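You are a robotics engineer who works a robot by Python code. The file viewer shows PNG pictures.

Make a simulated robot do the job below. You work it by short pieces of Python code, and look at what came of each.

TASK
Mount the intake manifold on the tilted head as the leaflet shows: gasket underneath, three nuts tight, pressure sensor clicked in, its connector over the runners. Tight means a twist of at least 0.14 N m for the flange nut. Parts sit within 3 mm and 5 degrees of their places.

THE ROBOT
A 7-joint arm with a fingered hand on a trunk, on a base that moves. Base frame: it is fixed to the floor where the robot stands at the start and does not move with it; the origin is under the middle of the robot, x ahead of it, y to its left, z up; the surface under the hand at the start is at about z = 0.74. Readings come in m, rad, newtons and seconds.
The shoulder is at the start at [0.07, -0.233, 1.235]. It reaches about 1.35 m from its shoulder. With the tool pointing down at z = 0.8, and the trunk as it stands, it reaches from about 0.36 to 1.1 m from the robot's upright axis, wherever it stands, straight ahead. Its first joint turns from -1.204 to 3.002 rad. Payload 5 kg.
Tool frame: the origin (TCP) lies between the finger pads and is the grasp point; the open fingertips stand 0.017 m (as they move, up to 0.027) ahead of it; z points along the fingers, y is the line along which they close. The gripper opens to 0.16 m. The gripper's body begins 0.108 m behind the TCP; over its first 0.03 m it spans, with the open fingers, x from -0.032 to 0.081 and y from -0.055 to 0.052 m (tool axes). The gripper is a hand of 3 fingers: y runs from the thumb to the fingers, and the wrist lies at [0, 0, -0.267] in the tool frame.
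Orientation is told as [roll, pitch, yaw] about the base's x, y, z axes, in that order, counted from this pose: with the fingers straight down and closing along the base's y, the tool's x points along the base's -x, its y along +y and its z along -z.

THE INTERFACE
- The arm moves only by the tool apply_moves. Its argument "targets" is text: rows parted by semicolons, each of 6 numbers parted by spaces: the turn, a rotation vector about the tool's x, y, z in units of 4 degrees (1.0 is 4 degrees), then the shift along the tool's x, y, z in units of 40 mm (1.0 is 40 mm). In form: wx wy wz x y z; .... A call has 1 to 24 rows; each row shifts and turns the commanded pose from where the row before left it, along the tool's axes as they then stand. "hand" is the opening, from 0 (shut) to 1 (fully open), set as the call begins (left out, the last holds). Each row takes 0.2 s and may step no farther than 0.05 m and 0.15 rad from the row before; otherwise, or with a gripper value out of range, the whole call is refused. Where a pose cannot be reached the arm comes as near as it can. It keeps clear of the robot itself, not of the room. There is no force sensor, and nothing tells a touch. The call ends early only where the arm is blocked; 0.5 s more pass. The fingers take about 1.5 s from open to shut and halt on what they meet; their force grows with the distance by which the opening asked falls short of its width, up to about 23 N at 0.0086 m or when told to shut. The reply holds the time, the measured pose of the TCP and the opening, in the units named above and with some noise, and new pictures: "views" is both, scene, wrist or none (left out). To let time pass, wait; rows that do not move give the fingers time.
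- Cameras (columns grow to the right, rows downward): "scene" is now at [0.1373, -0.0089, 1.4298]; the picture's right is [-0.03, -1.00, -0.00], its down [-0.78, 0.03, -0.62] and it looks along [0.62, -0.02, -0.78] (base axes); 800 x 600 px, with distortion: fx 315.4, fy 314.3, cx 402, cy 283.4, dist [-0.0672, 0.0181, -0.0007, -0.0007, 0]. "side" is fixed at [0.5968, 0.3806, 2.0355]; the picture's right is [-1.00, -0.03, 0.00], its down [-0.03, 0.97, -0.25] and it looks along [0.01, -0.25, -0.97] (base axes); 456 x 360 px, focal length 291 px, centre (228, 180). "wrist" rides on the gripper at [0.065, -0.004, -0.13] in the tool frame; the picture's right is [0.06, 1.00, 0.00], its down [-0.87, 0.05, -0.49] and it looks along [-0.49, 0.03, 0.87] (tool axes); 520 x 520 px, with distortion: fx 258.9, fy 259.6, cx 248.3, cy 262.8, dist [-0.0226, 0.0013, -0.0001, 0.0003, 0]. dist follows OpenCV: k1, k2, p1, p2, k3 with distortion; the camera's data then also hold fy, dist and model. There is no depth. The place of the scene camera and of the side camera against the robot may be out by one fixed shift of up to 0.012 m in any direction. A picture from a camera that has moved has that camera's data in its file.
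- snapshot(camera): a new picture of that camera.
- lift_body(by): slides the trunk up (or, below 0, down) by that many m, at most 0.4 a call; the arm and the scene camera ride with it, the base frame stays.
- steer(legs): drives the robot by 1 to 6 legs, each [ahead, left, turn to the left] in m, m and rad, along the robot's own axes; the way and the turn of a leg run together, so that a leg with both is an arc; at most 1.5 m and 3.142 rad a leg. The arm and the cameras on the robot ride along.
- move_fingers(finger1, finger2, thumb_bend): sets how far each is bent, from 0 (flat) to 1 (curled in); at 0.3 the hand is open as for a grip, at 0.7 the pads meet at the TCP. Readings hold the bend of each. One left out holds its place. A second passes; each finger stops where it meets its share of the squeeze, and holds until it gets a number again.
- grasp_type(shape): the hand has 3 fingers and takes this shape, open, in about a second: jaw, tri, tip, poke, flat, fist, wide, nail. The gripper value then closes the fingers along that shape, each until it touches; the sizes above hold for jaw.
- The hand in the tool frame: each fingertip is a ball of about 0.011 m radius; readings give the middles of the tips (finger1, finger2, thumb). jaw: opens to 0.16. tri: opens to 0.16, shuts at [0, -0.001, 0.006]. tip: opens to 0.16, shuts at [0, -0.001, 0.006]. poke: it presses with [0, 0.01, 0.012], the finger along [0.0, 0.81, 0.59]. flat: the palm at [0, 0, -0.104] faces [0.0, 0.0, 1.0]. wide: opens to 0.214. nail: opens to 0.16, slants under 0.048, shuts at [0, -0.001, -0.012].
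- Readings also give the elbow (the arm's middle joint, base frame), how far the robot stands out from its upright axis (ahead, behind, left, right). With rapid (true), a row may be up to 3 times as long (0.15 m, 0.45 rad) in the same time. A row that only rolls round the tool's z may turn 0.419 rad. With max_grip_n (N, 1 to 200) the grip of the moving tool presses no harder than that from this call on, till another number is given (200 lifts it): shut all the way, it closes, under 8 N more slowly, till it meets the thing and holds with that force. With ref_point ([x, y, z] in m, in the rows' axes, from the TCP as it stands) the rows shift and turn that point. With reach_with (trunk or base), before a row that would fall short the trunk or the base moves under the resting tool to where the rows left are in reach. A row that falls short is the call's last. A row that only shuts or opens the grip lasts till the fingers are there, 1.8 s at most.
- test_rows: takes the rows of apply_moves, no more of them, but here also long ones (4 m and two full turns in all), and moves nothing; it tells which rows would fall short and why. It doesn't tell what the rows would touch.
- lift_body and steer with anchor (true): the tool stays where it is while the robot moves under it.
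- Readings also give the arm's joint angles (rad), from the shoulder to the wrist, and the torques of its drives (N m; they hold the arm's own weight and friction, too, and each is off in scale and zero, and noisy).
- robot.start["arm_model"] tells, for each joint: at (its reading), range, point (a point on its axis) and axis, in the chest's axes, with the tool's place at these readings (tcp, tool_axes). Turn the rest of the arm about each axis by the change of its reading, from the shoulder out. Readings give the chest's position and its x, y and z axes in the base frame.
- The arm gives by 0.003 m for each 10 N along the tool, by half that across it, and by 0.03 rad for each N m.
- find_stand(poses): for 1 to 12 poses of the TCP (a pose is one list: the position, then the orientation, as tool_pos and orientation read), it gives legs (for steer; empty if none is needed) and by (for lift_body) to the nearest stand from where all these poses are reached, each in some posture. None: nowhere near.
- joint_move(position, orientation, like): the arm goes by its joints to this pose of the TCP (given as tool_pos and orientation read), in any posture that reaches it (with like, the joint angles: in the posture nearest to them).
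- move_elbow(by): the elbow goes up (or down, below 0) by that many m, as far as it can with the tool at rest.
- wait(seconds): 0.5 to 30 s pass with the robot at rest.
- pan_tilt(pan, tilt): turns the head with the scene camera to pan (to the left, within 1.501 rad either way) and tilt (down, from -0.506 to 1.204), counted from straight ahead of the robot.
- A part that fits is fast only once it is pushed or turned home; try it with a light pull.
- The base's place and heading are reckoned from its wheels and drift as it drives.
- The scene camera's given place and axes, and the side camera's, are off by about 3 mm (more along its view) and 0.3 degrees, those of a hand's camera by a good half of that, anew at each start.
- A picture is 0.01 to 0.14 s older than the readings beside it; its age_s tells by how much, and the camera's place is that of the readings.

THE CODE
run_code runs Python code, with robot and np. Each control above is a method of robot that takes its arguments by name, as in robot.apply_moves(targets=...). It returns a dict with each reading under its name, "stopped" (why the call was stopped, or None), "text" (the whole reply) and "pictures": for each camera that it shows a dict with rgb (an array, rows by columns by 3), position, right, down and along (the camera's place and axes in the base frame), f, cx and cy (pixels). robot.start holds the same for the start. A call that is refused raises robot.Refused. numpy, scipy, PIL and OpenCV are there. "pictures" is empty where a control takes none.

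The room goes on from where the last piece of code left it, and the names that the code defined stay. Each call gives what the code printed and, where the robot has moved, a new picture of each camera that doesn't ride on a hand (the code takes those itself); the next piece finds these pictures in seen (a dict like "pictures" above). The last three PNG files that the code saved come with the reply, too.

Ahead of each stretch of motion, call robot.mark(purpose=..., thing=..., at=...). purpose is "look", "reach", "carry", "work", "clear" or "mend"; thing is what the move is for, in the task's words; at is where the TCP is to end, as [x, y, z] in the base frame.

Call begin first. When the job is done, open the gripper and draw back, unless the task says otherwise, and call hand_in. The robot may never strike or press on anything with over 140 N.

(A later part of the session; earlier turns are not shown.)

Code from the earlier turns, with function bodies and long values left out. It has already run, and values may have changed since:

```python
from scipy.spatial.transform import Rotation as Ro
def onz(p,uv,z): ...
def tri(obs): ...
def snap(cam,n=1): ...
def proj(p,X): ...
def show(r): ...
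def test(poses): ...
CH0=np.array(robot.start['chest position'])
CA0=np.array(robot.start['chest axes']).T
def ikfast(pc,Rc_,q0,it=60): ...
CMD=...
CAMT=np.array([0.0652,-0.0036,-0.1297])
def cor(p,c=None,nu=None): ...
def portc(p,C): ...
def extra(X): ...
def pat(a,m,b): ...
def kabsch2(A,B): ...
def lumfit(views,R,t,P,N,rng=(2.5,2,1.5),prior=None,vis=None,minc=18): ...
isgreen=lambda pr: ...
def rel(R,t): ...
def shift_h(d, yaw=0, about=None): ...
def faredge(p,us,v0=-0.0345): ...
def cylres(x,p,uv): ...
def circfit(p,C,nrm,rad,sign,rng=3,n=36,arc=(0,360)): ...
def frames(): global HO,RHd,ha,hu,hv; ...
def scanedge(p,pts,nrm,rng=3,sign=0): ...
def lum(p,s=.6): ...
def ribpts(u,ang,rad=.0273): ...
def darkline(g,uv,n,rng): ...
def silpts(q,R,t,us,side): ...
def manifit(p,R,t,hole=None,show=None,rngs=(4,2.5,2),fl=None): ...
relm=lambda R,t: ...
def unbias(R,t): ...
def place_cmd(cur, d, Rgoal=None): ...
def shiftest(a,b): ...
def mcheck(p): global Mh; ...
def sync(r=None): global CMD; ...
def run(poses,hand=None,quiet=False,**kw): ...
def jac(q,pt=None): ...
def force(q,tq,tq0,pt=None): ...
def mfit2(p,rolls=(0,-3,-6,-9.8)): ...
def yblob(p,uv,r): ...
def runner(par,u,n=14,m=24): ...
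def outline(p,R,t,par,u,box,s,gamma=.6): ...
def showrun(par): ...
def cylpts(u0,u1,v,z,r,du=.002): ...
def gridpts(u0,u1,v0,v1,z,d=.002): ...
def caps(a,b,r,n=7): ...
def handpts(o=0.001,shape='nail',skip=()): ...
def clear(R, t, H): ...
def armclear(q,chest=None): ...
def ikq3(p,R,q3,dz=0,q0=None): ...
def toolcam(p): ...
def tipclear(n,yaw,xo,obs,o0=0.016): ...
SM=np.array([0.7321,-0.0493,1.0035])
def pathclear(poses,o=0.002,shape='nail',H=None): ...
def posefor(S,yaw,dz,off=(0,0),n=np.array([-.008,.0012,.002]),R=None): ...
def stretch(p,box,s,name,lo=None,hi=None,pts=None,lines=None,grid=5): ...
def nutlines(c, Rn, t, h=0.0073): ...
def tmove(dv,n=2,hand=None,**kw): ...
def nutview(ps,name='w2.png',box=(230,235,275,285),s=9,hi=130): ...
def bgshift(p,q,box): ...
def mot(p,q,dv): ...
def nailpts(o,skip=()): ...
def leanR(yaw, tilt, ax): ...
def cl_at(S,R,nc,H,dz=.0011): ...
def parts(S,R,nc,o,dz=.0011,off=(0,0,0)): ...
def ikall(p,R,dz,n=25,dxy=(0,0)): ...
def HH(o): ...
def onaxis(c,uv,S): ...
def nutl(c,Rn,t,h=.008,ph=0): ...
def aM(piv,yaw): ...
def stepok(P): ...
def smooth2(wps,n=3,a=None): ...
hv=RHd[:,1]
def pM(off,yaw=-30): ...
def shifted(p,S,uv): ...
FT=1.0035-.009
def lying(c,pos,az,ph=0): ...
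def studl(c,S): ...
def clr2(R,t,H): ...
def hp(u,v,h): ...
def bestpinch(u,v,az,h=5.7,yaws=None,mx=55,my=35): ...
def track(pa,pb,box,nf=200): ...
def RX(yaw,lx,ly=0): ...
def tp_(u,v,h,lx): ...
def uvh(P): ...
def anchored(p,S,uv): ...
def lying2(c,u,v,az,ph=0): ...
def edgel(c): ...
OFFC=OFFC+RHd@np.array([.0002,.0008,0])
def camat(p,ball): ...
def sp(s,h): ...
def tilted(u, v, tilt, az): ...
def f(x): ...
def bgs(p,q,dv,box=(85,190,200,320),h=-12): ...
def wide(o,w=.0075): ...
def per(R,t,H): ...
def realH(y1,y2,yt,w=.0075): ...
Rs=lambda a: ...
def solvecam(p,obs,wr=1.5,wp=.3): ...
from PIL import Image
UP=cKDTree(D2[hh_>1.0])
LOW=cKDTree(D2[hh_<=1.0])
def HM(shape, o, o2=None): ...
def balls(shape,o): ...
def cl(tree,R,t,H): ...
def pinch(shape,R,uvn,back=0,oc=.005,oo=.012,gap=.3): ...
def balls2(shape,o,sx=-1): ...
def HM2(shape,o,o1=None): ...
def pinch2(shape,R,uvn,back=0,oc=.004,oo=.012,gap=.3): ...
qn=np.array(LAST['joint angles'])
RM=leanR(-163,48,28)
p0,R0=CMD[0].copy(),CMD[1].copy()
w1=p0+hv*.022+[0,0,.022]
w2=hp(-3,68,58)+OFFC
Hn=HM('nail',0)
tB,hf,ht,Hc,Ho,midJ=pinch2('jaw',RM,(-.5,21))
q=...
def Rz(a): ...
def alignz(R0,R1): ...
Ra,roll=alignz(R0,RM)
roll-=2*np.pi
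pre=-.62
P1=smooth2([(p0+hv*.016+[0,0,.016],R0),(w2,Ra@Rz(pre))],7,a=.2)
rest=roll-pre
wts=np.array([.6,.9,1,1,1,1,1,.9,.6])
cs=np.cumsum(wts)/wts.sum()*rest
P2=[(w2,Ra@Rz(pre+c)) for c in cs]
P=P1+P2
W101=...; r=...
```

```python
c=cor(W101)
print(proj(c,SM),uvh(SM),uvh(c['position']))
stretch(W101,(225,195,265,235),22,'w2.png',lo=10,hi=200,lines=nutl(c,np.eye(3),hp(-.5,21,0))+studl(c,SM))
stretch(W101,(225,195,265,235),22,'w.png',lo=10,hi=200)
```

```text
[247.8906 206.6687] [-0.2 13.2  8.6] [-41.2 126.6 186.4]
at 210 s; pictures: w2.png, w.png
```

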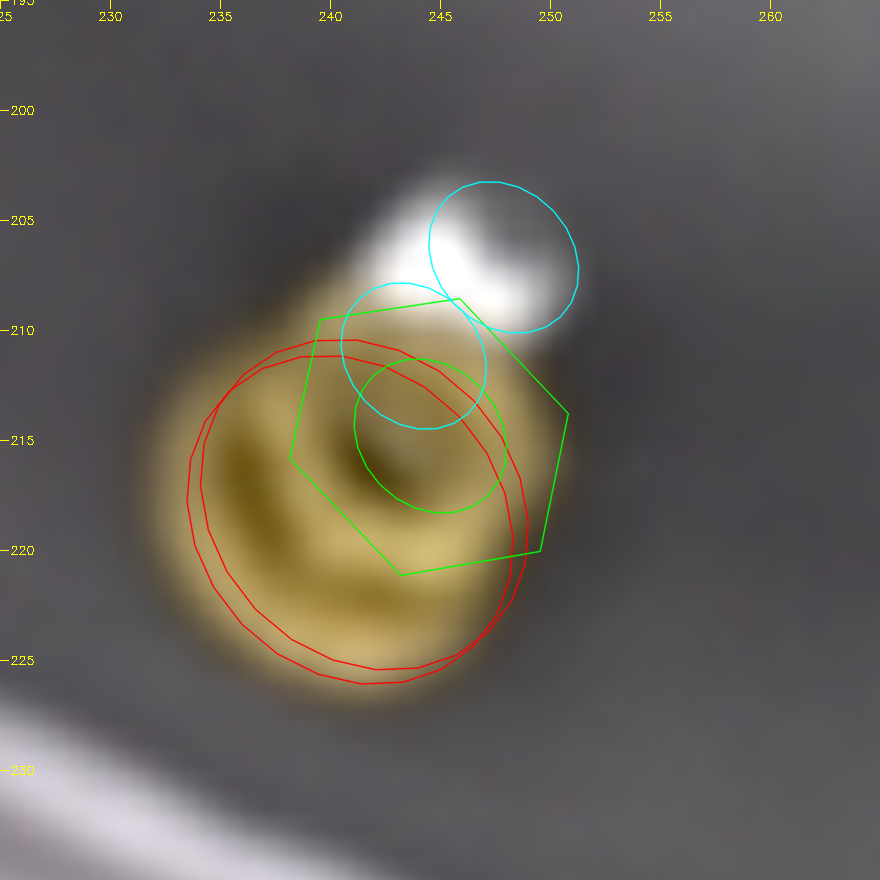

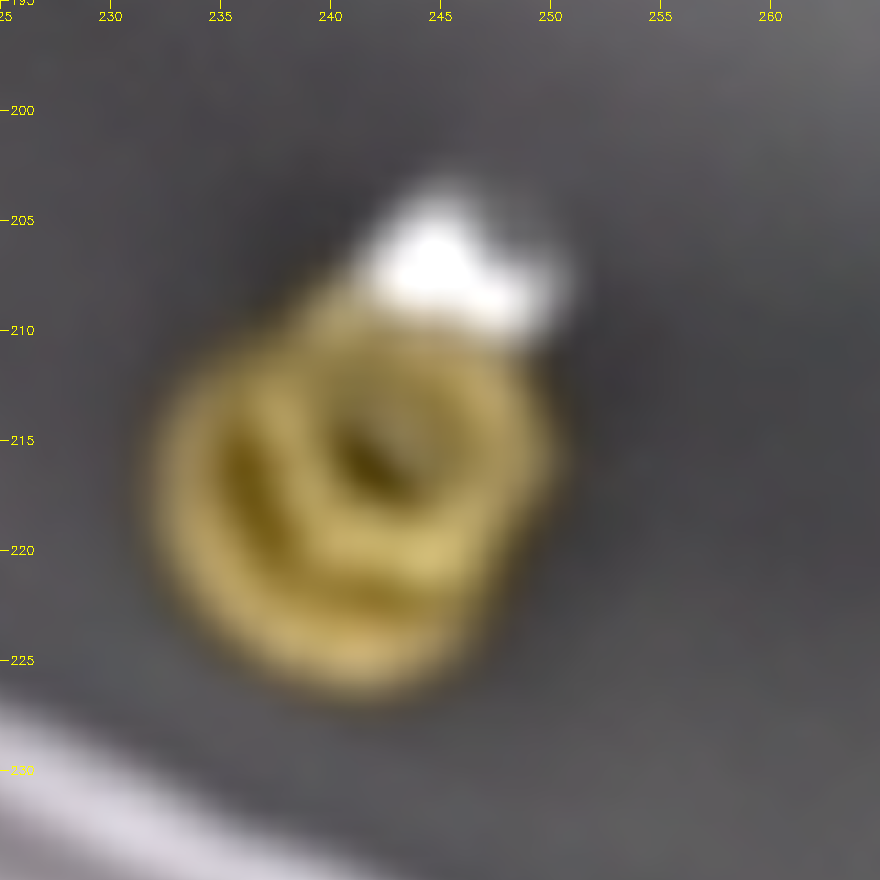

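```python
c,tp,Rt=anchored(W101,SM,(247.2,206.3))
NB=onz(c,np.array([243.2,214.8]),FT+.008);print(uvh(NB),'off',((CMD[0]-tp)*1e3).round(1))
nb=uvh(NB)
tB,hf,ht,Hc,Ho,midJ=pinch2('jaw',RM,nb[:2])
off=CMD[0]-tp
los=(RM@CAMT+tB)-NB;los/=np.linalg.norm(los);print(los)
hov=tB+los*.015
P=smooth2([(hov+off+hv*.02+[0,0,.012],RM),(hov+off,RM)],11,a=.45)
for i,(p,R) in enumerate(P):
    o=max(.012,.16-.16*(i+1)*.2/1.6);H=HM2('jaw',o);print(round(o,3),cl(UP,R,p-off,H),cl(LOW,R,p-off,H))
robot.mark(purpose='reach',thing='nut for the middle stud',at=(hov+off).tolist())
r=run(P,hand=.012/.16,max_grip_n=200)
W102=snap('wrist',4)
Image.fromarray(W102['rgb']).resize((1040,1040),Image.LANCZOS).save('w.png')
c=cor(W102)
stretch(W102,(215,220,295,300),11,'w2.png',lo=10,hi=200)
print(proj(c,SM),proj(c,NB))
```

```text
[-0.8 21.3  7.6] off [-0.8  2.2  2.7]
[-0.3142  0.2993  0.9009]
0.14 (np.float64(29.815705430160804), 1) (np.float64(35.57789596818393), 2)
0.12 (np.float64(27.086573987659946), 1) (np.float64(37.35061914268593), 2)
0.1 (np.float64(24.42926921872095), 1) (np.float64(37.94478435470983), 2)
0.08 (np.float64(22.36968188141605), 1) (np.float64(36.483228868423495), 2)
0.06 (np.float64(22.1348058773396), 1) (np.float64(30.74249169138498), 2)
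0.04 (np.float64(20.25535535921559), 2) (np.float64(23.588082967072477), 2)
0.02 (np.float64(15.753877060831382), 2) (np.float64(20.229977690031888), 2)
0.012 (np.float64(12.808224058895144), 2) (np.float64(17.907785668367872), 2)
0.012 (np.float64(10.332300362808414), 2) (np.float64(15.677355946872574), 2)
0.012 (np.float64(9.314904642849566), 2) (np.float64(14.53345290483499), 2)
0.012 (np.float64(8.854077356901604), 2) (np.float64(13.989496379626793), 2)
t 212.5 pos [0.7207, -0.04, 1.0322] ori [  27.44   41.2  -152.46] w 0.0171 stopped None
  err mm [ 0.8 -2.3 -2.2] deg [ 0.15 -0.13  0.13] q [1.997, -0.061, -2.442, 2.176, -1.213, -0.71, -1.187]
  tips [[0.0146, 0.015, 0.005], [-0.0148, 0.0137, 0.0054], [-0.0002, -0.02, 0.0041]] tq [45.47, 5.64, 9.16, 0.6, -1.7, -0.78, 0.01]
[248.4128 246.4872] [243.6707 257.0871]
at 213 s; pictures: scene, side, w.png, w2.png
```

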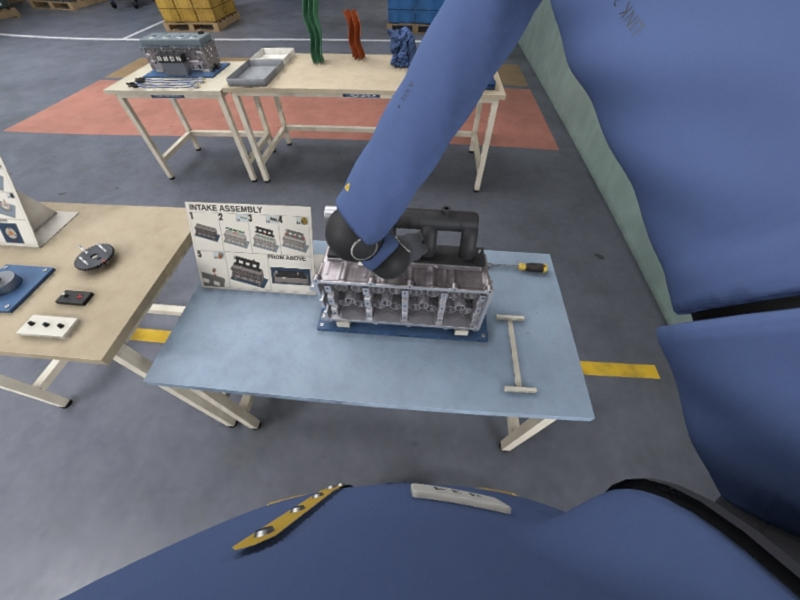

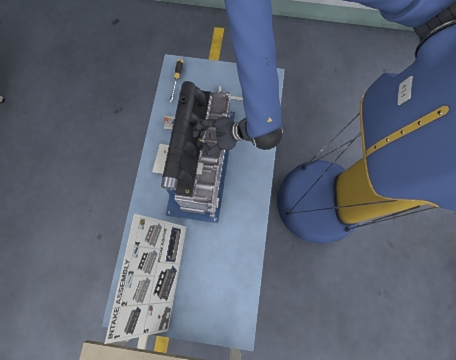

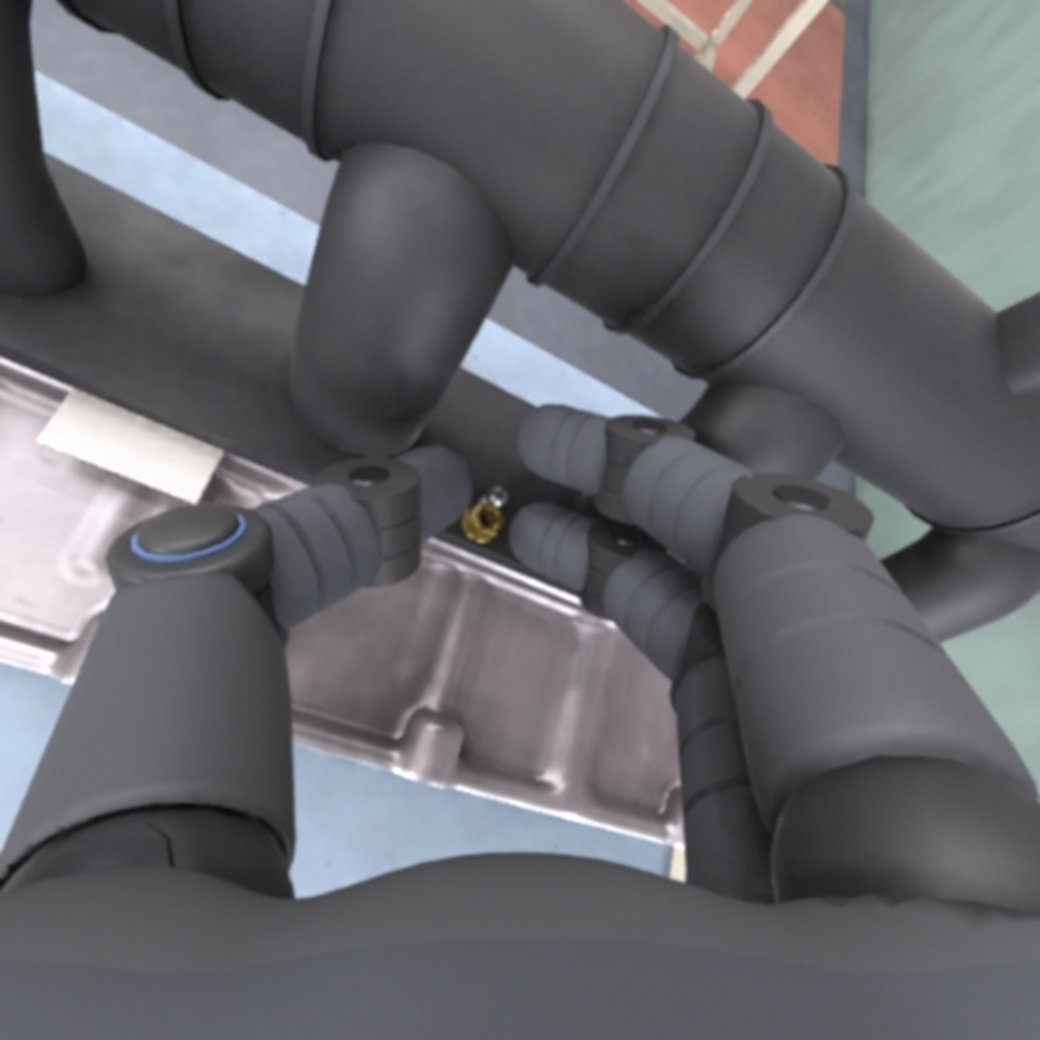

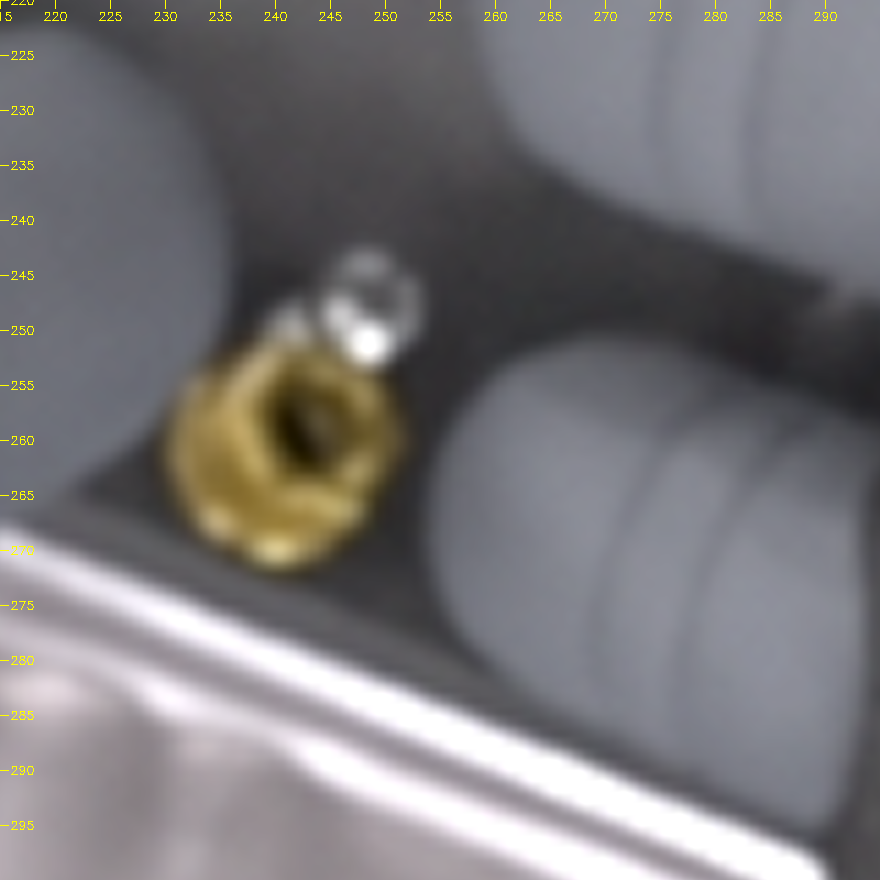

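```python
tcw=toolcam(W102)
for nm,uv,z in(('thumb',(215.5,243.5),.005),('f2',(271.3,267.6),.006),('f1',(277.5,221.0),.006)):
    X=onz(tcw,np.array(uv),z);d=np.linalg.norm(X-tcw['position']);print(nm,(X*1e3).round(1),'px/mm',round(259/d/1e3,3))
c102,tp,Rt=anchored(W102,SM,(248.5,247.6))
print('off',((CMD[0]-tp)*1e3).round(1))
NB=onz(c102,np.array([243.7,258.2]),SM[2]-.001);print(uvh(NB),uvh(SM))
# triangulate stud from the two views
print(uvh(tri([(cor(W101),np.array([247.2,206.3])),(cor(W102),np.array([248.5,247.6]))])[0]) if isinstance(tri([(cor(W101),np.array([247.2,206.3])),(cor(W102),np.array([248.5,247.6]))]),tuple) else uvh(tri([(cor(W101),np.array([247.2,206.3])),(cor(W102),np.array([248.5,247.6]))])))
H=HM2('jaw',.012)
def circ(c,X,r):
    d=X-c['position'];d/=np.linalg.norm(d);a=np.cross(d,[0,1,0]);a/=np.linalg.norm(a);b=np.cross(d,a);an=np.linspace(0,2*np.pi,30)
    return proj(c,X+r*(np.outer(np.cos(an),a)+np.outer(np.sin(an),b)))
L=[(circ(tcw,h[:3],h[3]),(0,255,0)) for h in H[H[:,4]<5][::3]]
stretch(W102,(40,170,460,400),4,'w.png',lo=10,hi=200,lines=L,grid=20)
stretch(W102,(225,235,265,275),22,'w2.png',lo=10,hi=200,lines=nutl(c102,np.eye(3),NB-[0,0,.008],ph=0)+studl(c102,SM))
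```

```text
thumb [ -0.9 -19.2   5. ] px/mm 1.713
f2 [-15.6  14.8   6. ] px/mm 1.625
f1 [14.5 15.1  6. ] px/mm 1.766
off [-0.7  2.3  3. ]
[-0.9 21.3  7.6] [-0.2 13.2  8.6]
[-1.8 16.6 14.2]
at 213 s; pictures: w.png, w2.png
```

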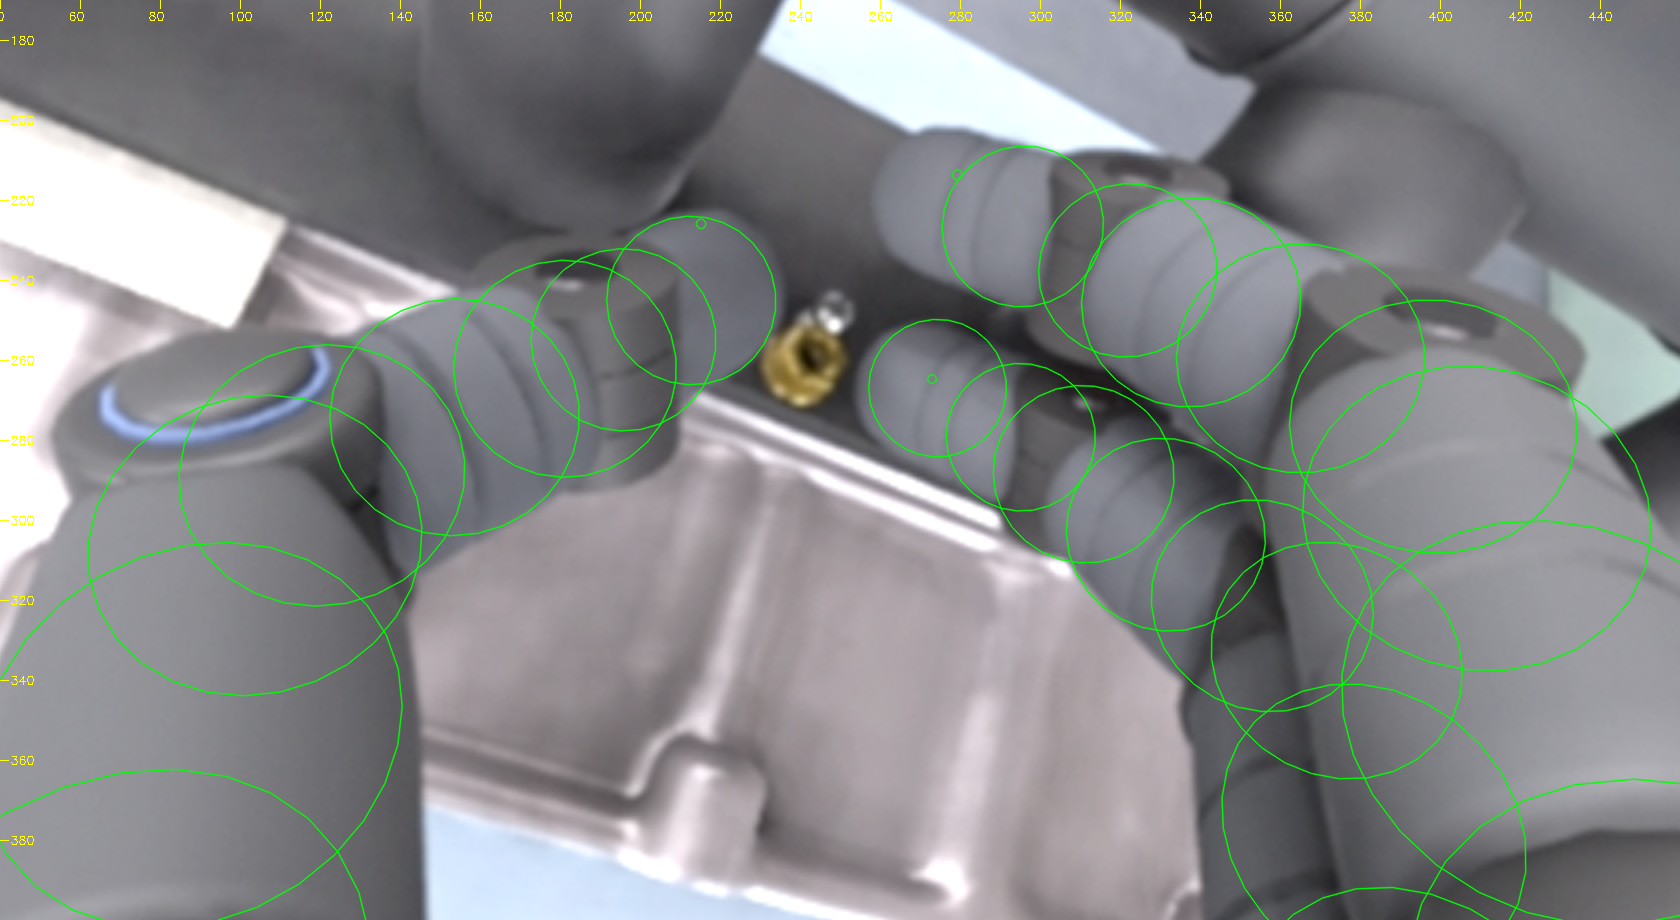

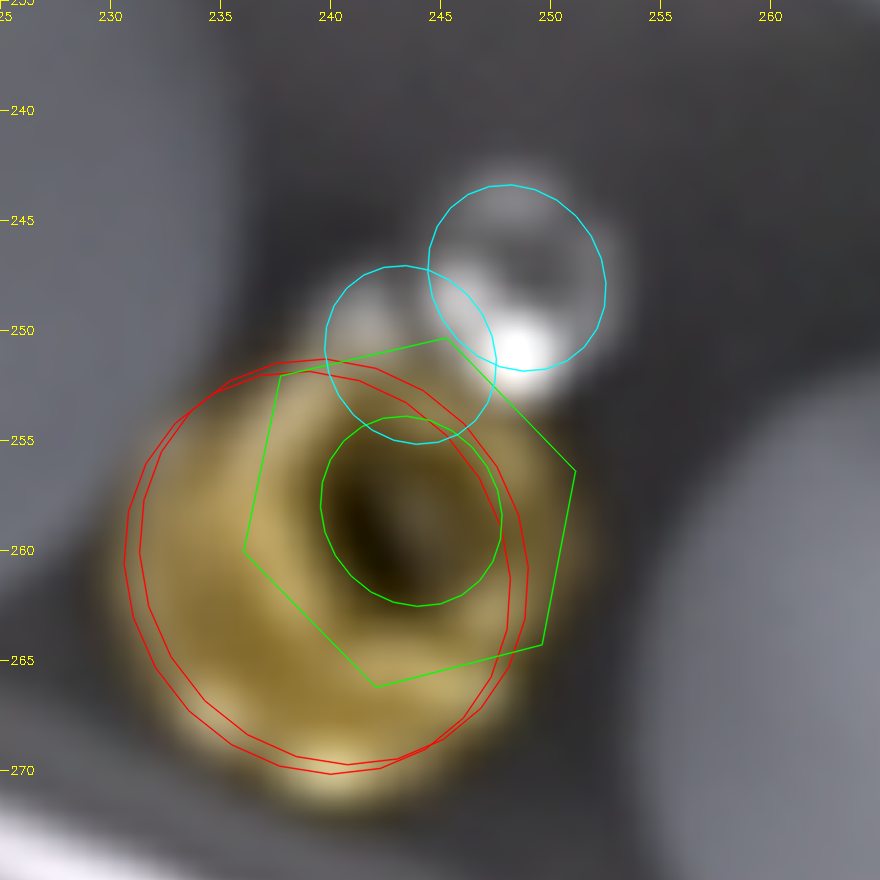

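```python
def HJ(y1,y2,yt):
    # jaw model from measured ball centres (mm), tips + nails only
    P=[]
    for x,sg,r,y,z,ny,nz in((14.5,1,10.5,y1,6,.7,12.2),(-15.6,1,10.5,y2,6,.7,12.2),(-.9,-1,11.8,yt,5,3,13)):
        P+=[[x,sg*y,z,r]]+[[x+dx,sg*(y+ny),z+nz-.7,.7] for dx in(-5,5)]
    return np.array(P)*1e-3
MID=np.array([-8.57,-.08,5.5])*1e-3
for ys in((15.1,14.8,19.2),(11,12.6,13.9)):
    H=HJ(*ys);print((((H[:,:3]-MID)@RM.T)[:,2]-H[:,3]).round(4)*1e3, 'balls',(((H[[3,6],:3]-MID)@RM.T)[:,2]*1e3).round(1))
OFF2=CMD[0]-tp
hm=.0130
goal=np.array([NB[0],NB[1],FT+hm])-RM@MID+OFF2
print(goal,((goal-CMD[0])*1e3).round(1))
r=run([(CMD[0]+(goal-CMD[0])*s,RM) for s in(.3,.65,.9,1)])
W103=snap('wrist',4)
stretch(W103,(210,220,290,300),11,'w2.png',lo=10,hi=200)
print(proj(cor(W103),SM),proj(cor(W103),NB))
```

```text
[  9.6   8.7  15.2 -10.3 -11.2  -4.6 -13.1 -14.6  -8. ] balls [ 0.2 -1.3]
[  8.2   7.2  13.8 -11.  -12.   -5.4 -11.3 -12.7  -6.2] balls [-0.5  0.5]
[ 0.7252 -0.0418  1.0199] [  5.3  -4.1 -14.5]
t 213.7 pos [0.7263, -0.0423, 1.0198] ori [  27.44   41.31 -152.46] w 0.0135 stopped None
  err mm [ 1.1 -0.5 -0.1] deg [ 0.2  -0.24  0.13] q [1.974, -0.054, -2.457, 2.159, -1.201, -0.733, -1.204]
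  tips [[0.0147, 0.0155, 0.0058], [-0.0149, 0.0158, 0.0064], [-0.0003, -0.0177, 0.0042]] tq [43.02, 6.5, 7.02, 1.28, -1.46, 0.46, -0.06]
[251.4452 249.9427] [246.2688 261.4431]
at 214 s; pictures: scene, side, w2.png
```

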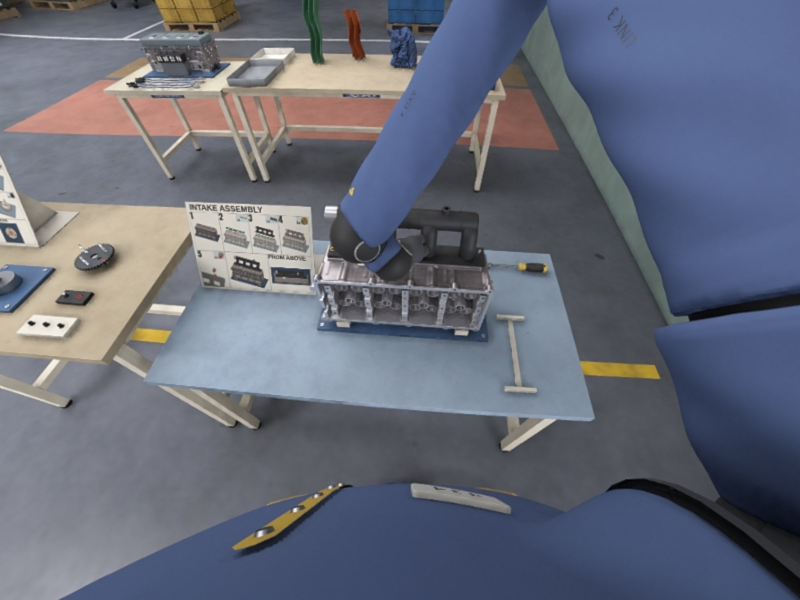

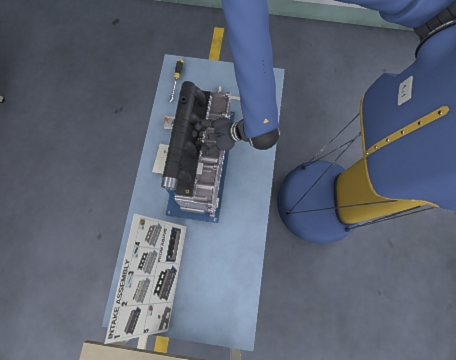

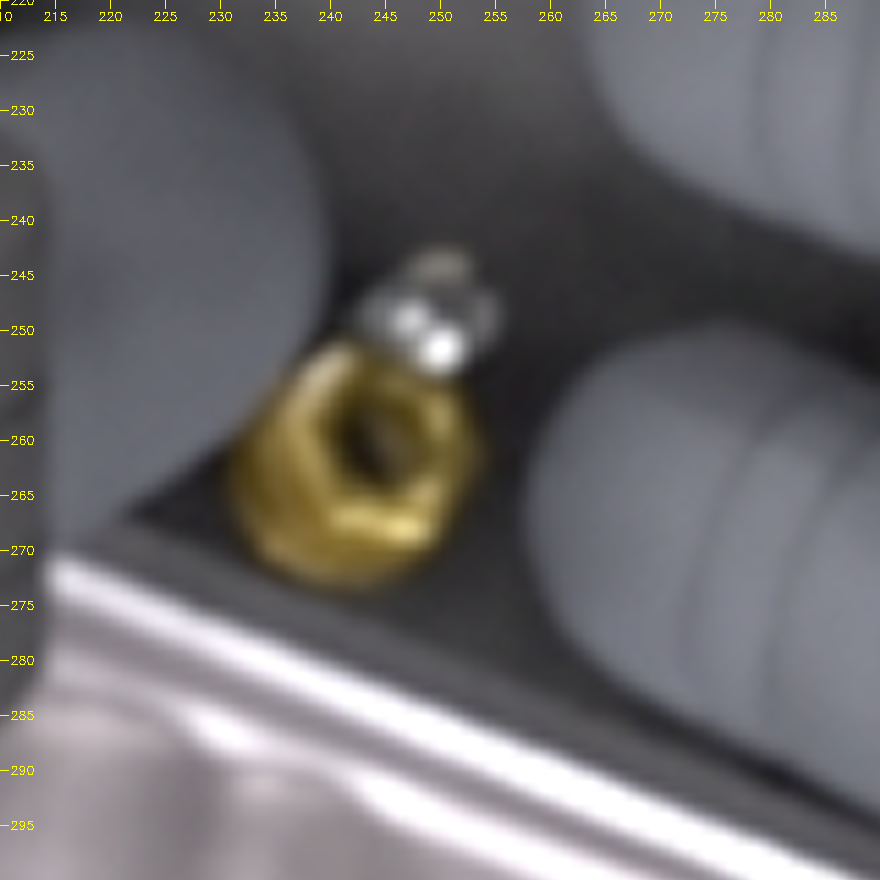

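```python
goal=CMD[0]+hv*.0007
r=run([(goal,RM)]*3,hand=.0075/.16,max_grip_n=8)
W104=snap('wrist',4)
stretch(W104,(195,215,300,300),10,'w2.png',lo=10,hi=200)
print(proj(cor(W104),SM),proj(cor(W104),NB))
```

```text
t 215.3 pos [0.7271, -0.0432, 1.0182] ori [  27.44   41.2  -152.46] w 0.0065 stopped None
  err mm [ 2.6 -1.5 -1.7] deg [ 0.15 -0.13  0.13] q [1.972, -0.056, -2.457, 2.157, -1.203, -0.731, -1.204]
  tips [[0.0161, 0.0137, 0.0065], [-0.0145, 0.0142, 0.0068], [0.0, -0.0149, 0.0041]] tq [44.5, 6.4, 8.18, 0.87, -1.54, -0.13, -0.01]
[251.6197 249.1661] [246.4391 260.679 ]
at 215 s; pictures: scene, side, w2.png
```

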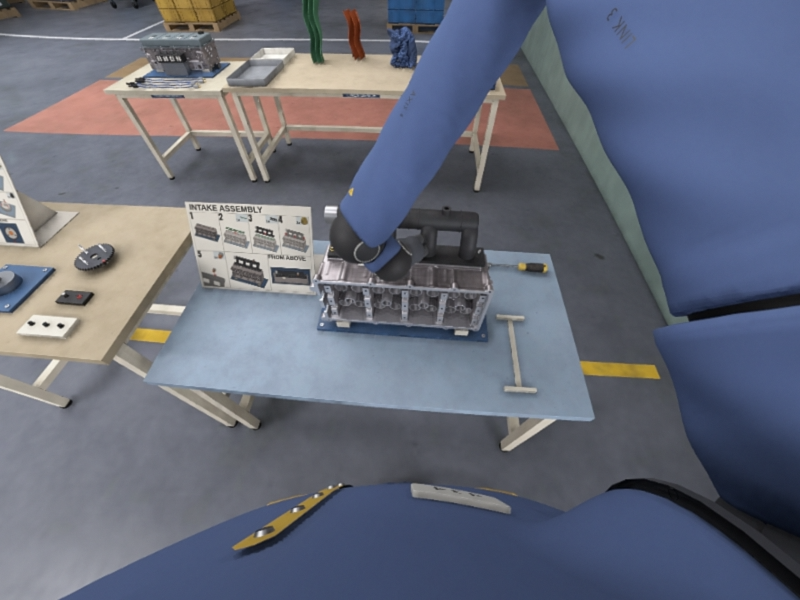

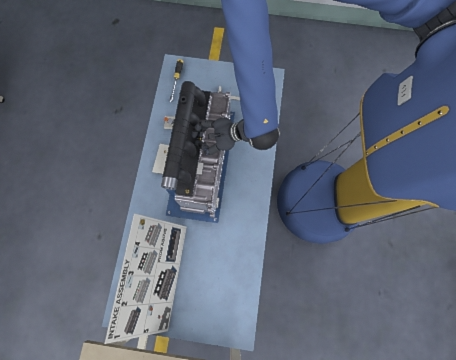

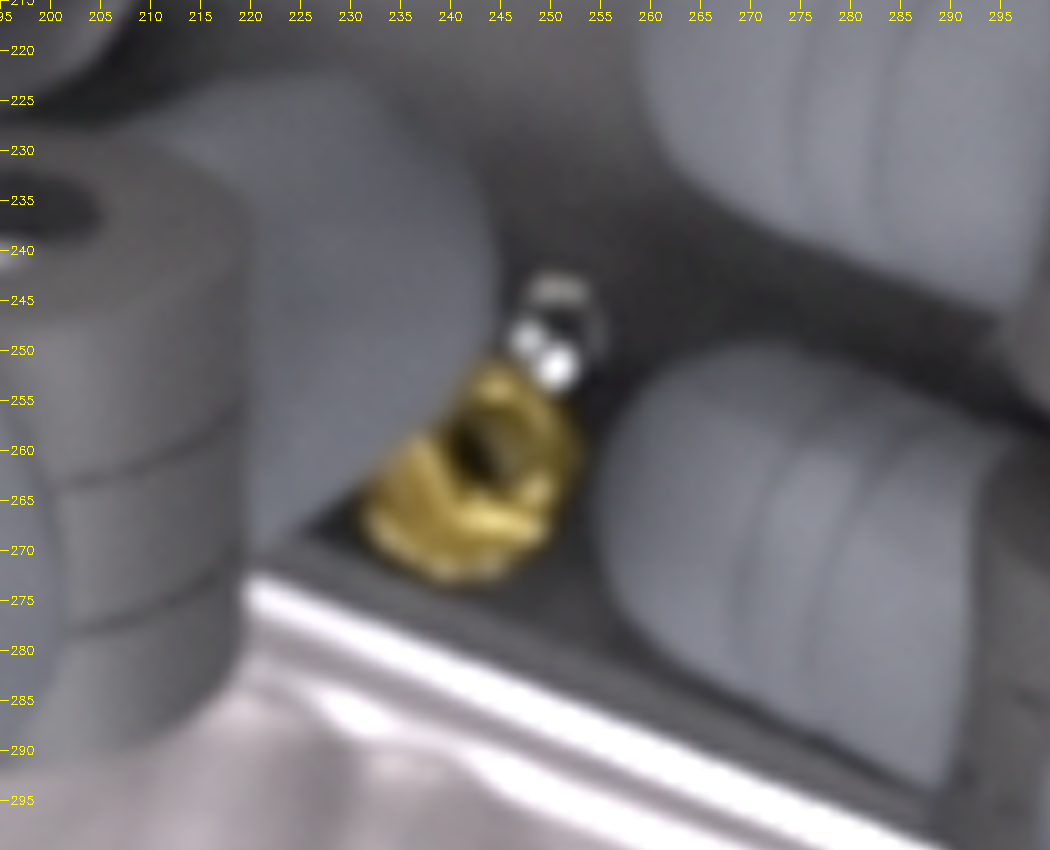

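```python
goal=CMD[0]+[0,0,.0007]+hv*.0002
r=run([(goal,RM)]*2)
W105=snap('wrist',4)
stretch(W105,(195,215,300,300),10,'w2.png',lo=10,hi=200)
print(proj(cor(W105),SM),proj(cor(W105),NB))
```

```text
t 216.0 pos [0.7267, -0.0435, 1.0185] ori [  27.44   41.2  -152.46] w 0.0065 stopped None
  err mm [ 2.4 -1.8 -2.1] deg [ 0.15 -0.13  0.13] q [1.974, -0.056, -2.456, 2.159, -1.203, -0.731, -1.204]
  tips [[0.0147, 0.0141, 0.0066], [-0.0145, 0.0142, 0.0068], [-0.0003, -0.0154, 0.0049]] tq [44.98, 6.26, 8.26, 1.31, -1.71, -0.38, 0.05]
[251.1245 248.6505] [245.949  260.1335]
at 216 s; pictures: scene, side, w2.png
```

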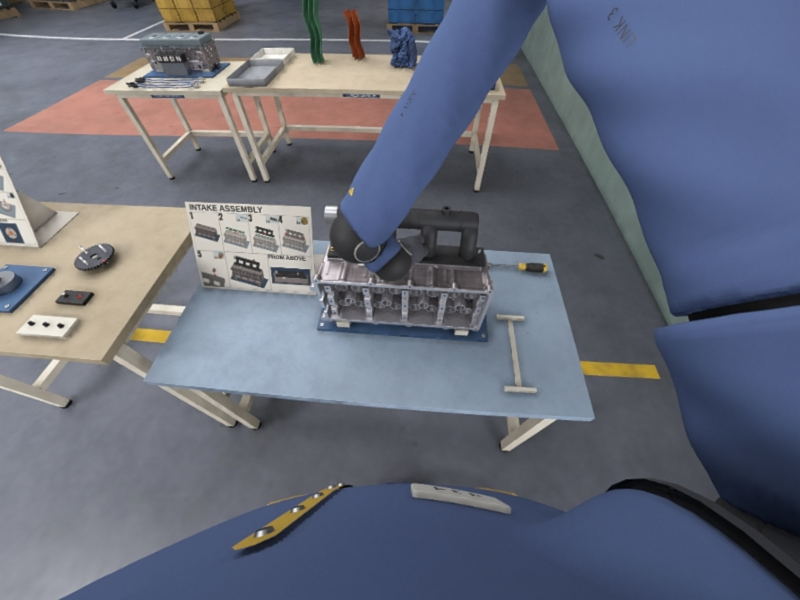

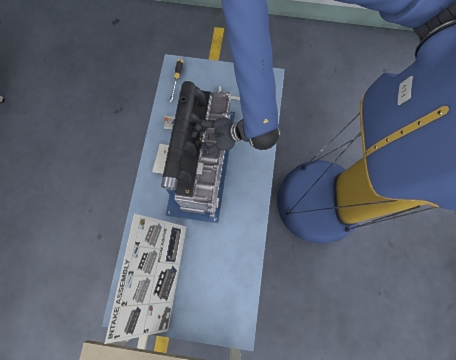

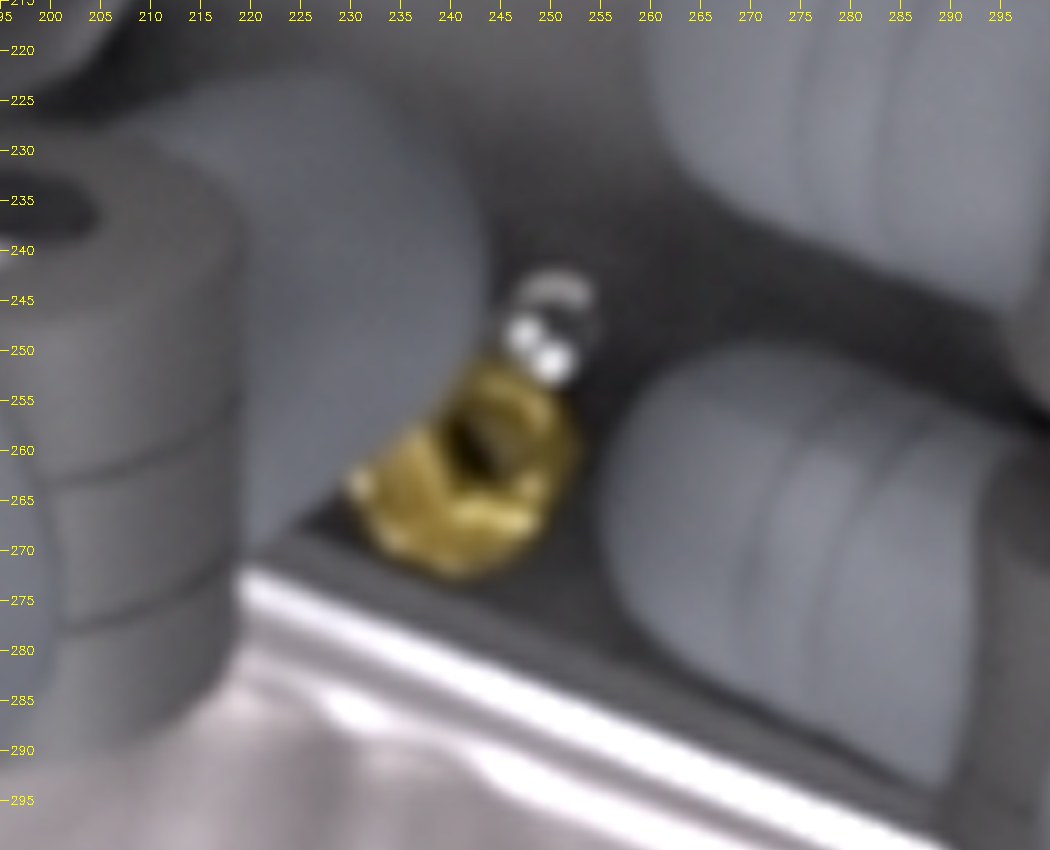

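```python
goal=CMD[0]+hv*.0011
r=run([(goal,RM)])
W106=snap('wrist',4)
r=run([(goal,RM)],hand=0,max_grip_n=3)
W107=snap('wrist',4)
Image.fromarray(np.hstack([stretch(p,(205,220,290,295),10,None,lo=10,hi=200) for p in(W106,W107)])).save('w2.png')
```

```text
t 216.4 pos [0.7263, -0.0435, 1.0187] ori [  27.44   41.31 -152.46] w 0.0065 stopped None
  err mm [ 3.1 -2.  -1.9] deg [ 0.2  -0.24  0.13] q [1.974, -0.056, -2.456, 2.161, -1.204, -0.731, -1.201]
  tips [[0.0147, 0.0141, 0.0066], [-0.0145, 0.0142, 0.0068], [-0.0003, -0.0154, 0.0049]] tq [44.78, 5.99, 8.6, 0.66, -1.63, -0.33, 0.12]
t 217.5 pos [0.7252, -0.0426, 1.0203] ori [  27.5    41.25 -152.52] w 0.0001 stopped None
  err mm [ 2.  -1.1 -0.3] deg [ 0.14 -0.21  0.03] q [1.974, -0.058, -2.456, 2.161, -1.204, -0.73, -1.201]
  tips [[0.0155, 0.0079, 0.0061], [-0.0153, 0.0069, 0.0057], [0.0002, -0.0078, 0.0041]] tq [42.8, 6.04, 8.04, 1.01, -1.14, -0.1, 0.05]
at 218 s; pictures: scene, side, w2.png
```

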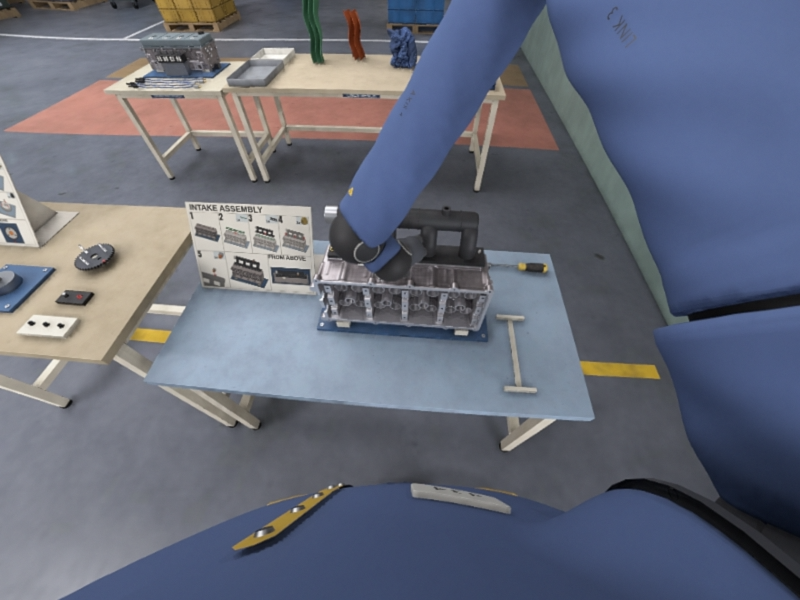

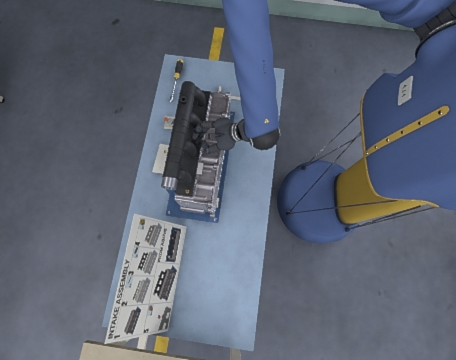

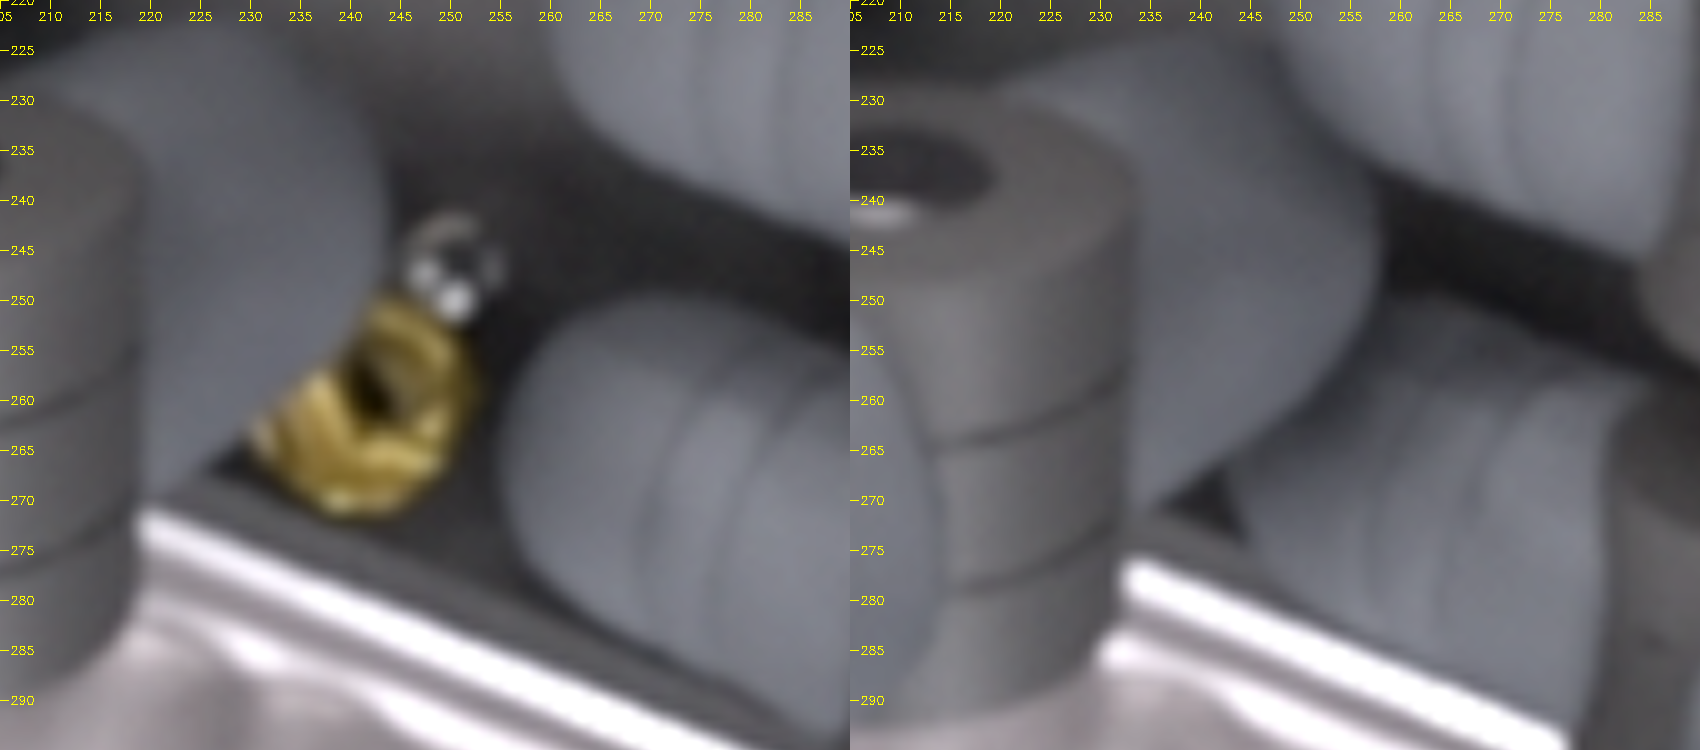

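```python
stretch(W107,(60,100,460,420),4,'w.png',lo=5,hi=200,grid=20)
stretch(W107,(215,220,295,300),11,'w2.png',lo=15,hi=90)
D107=snap('side',4);S107=snap('scene',4)
stretch(D107,(180,110,250,170),14,'s.png',lo=5,hi=230)
```

```text
at 218 s; pictures: w.png, w2.png, s.png
```

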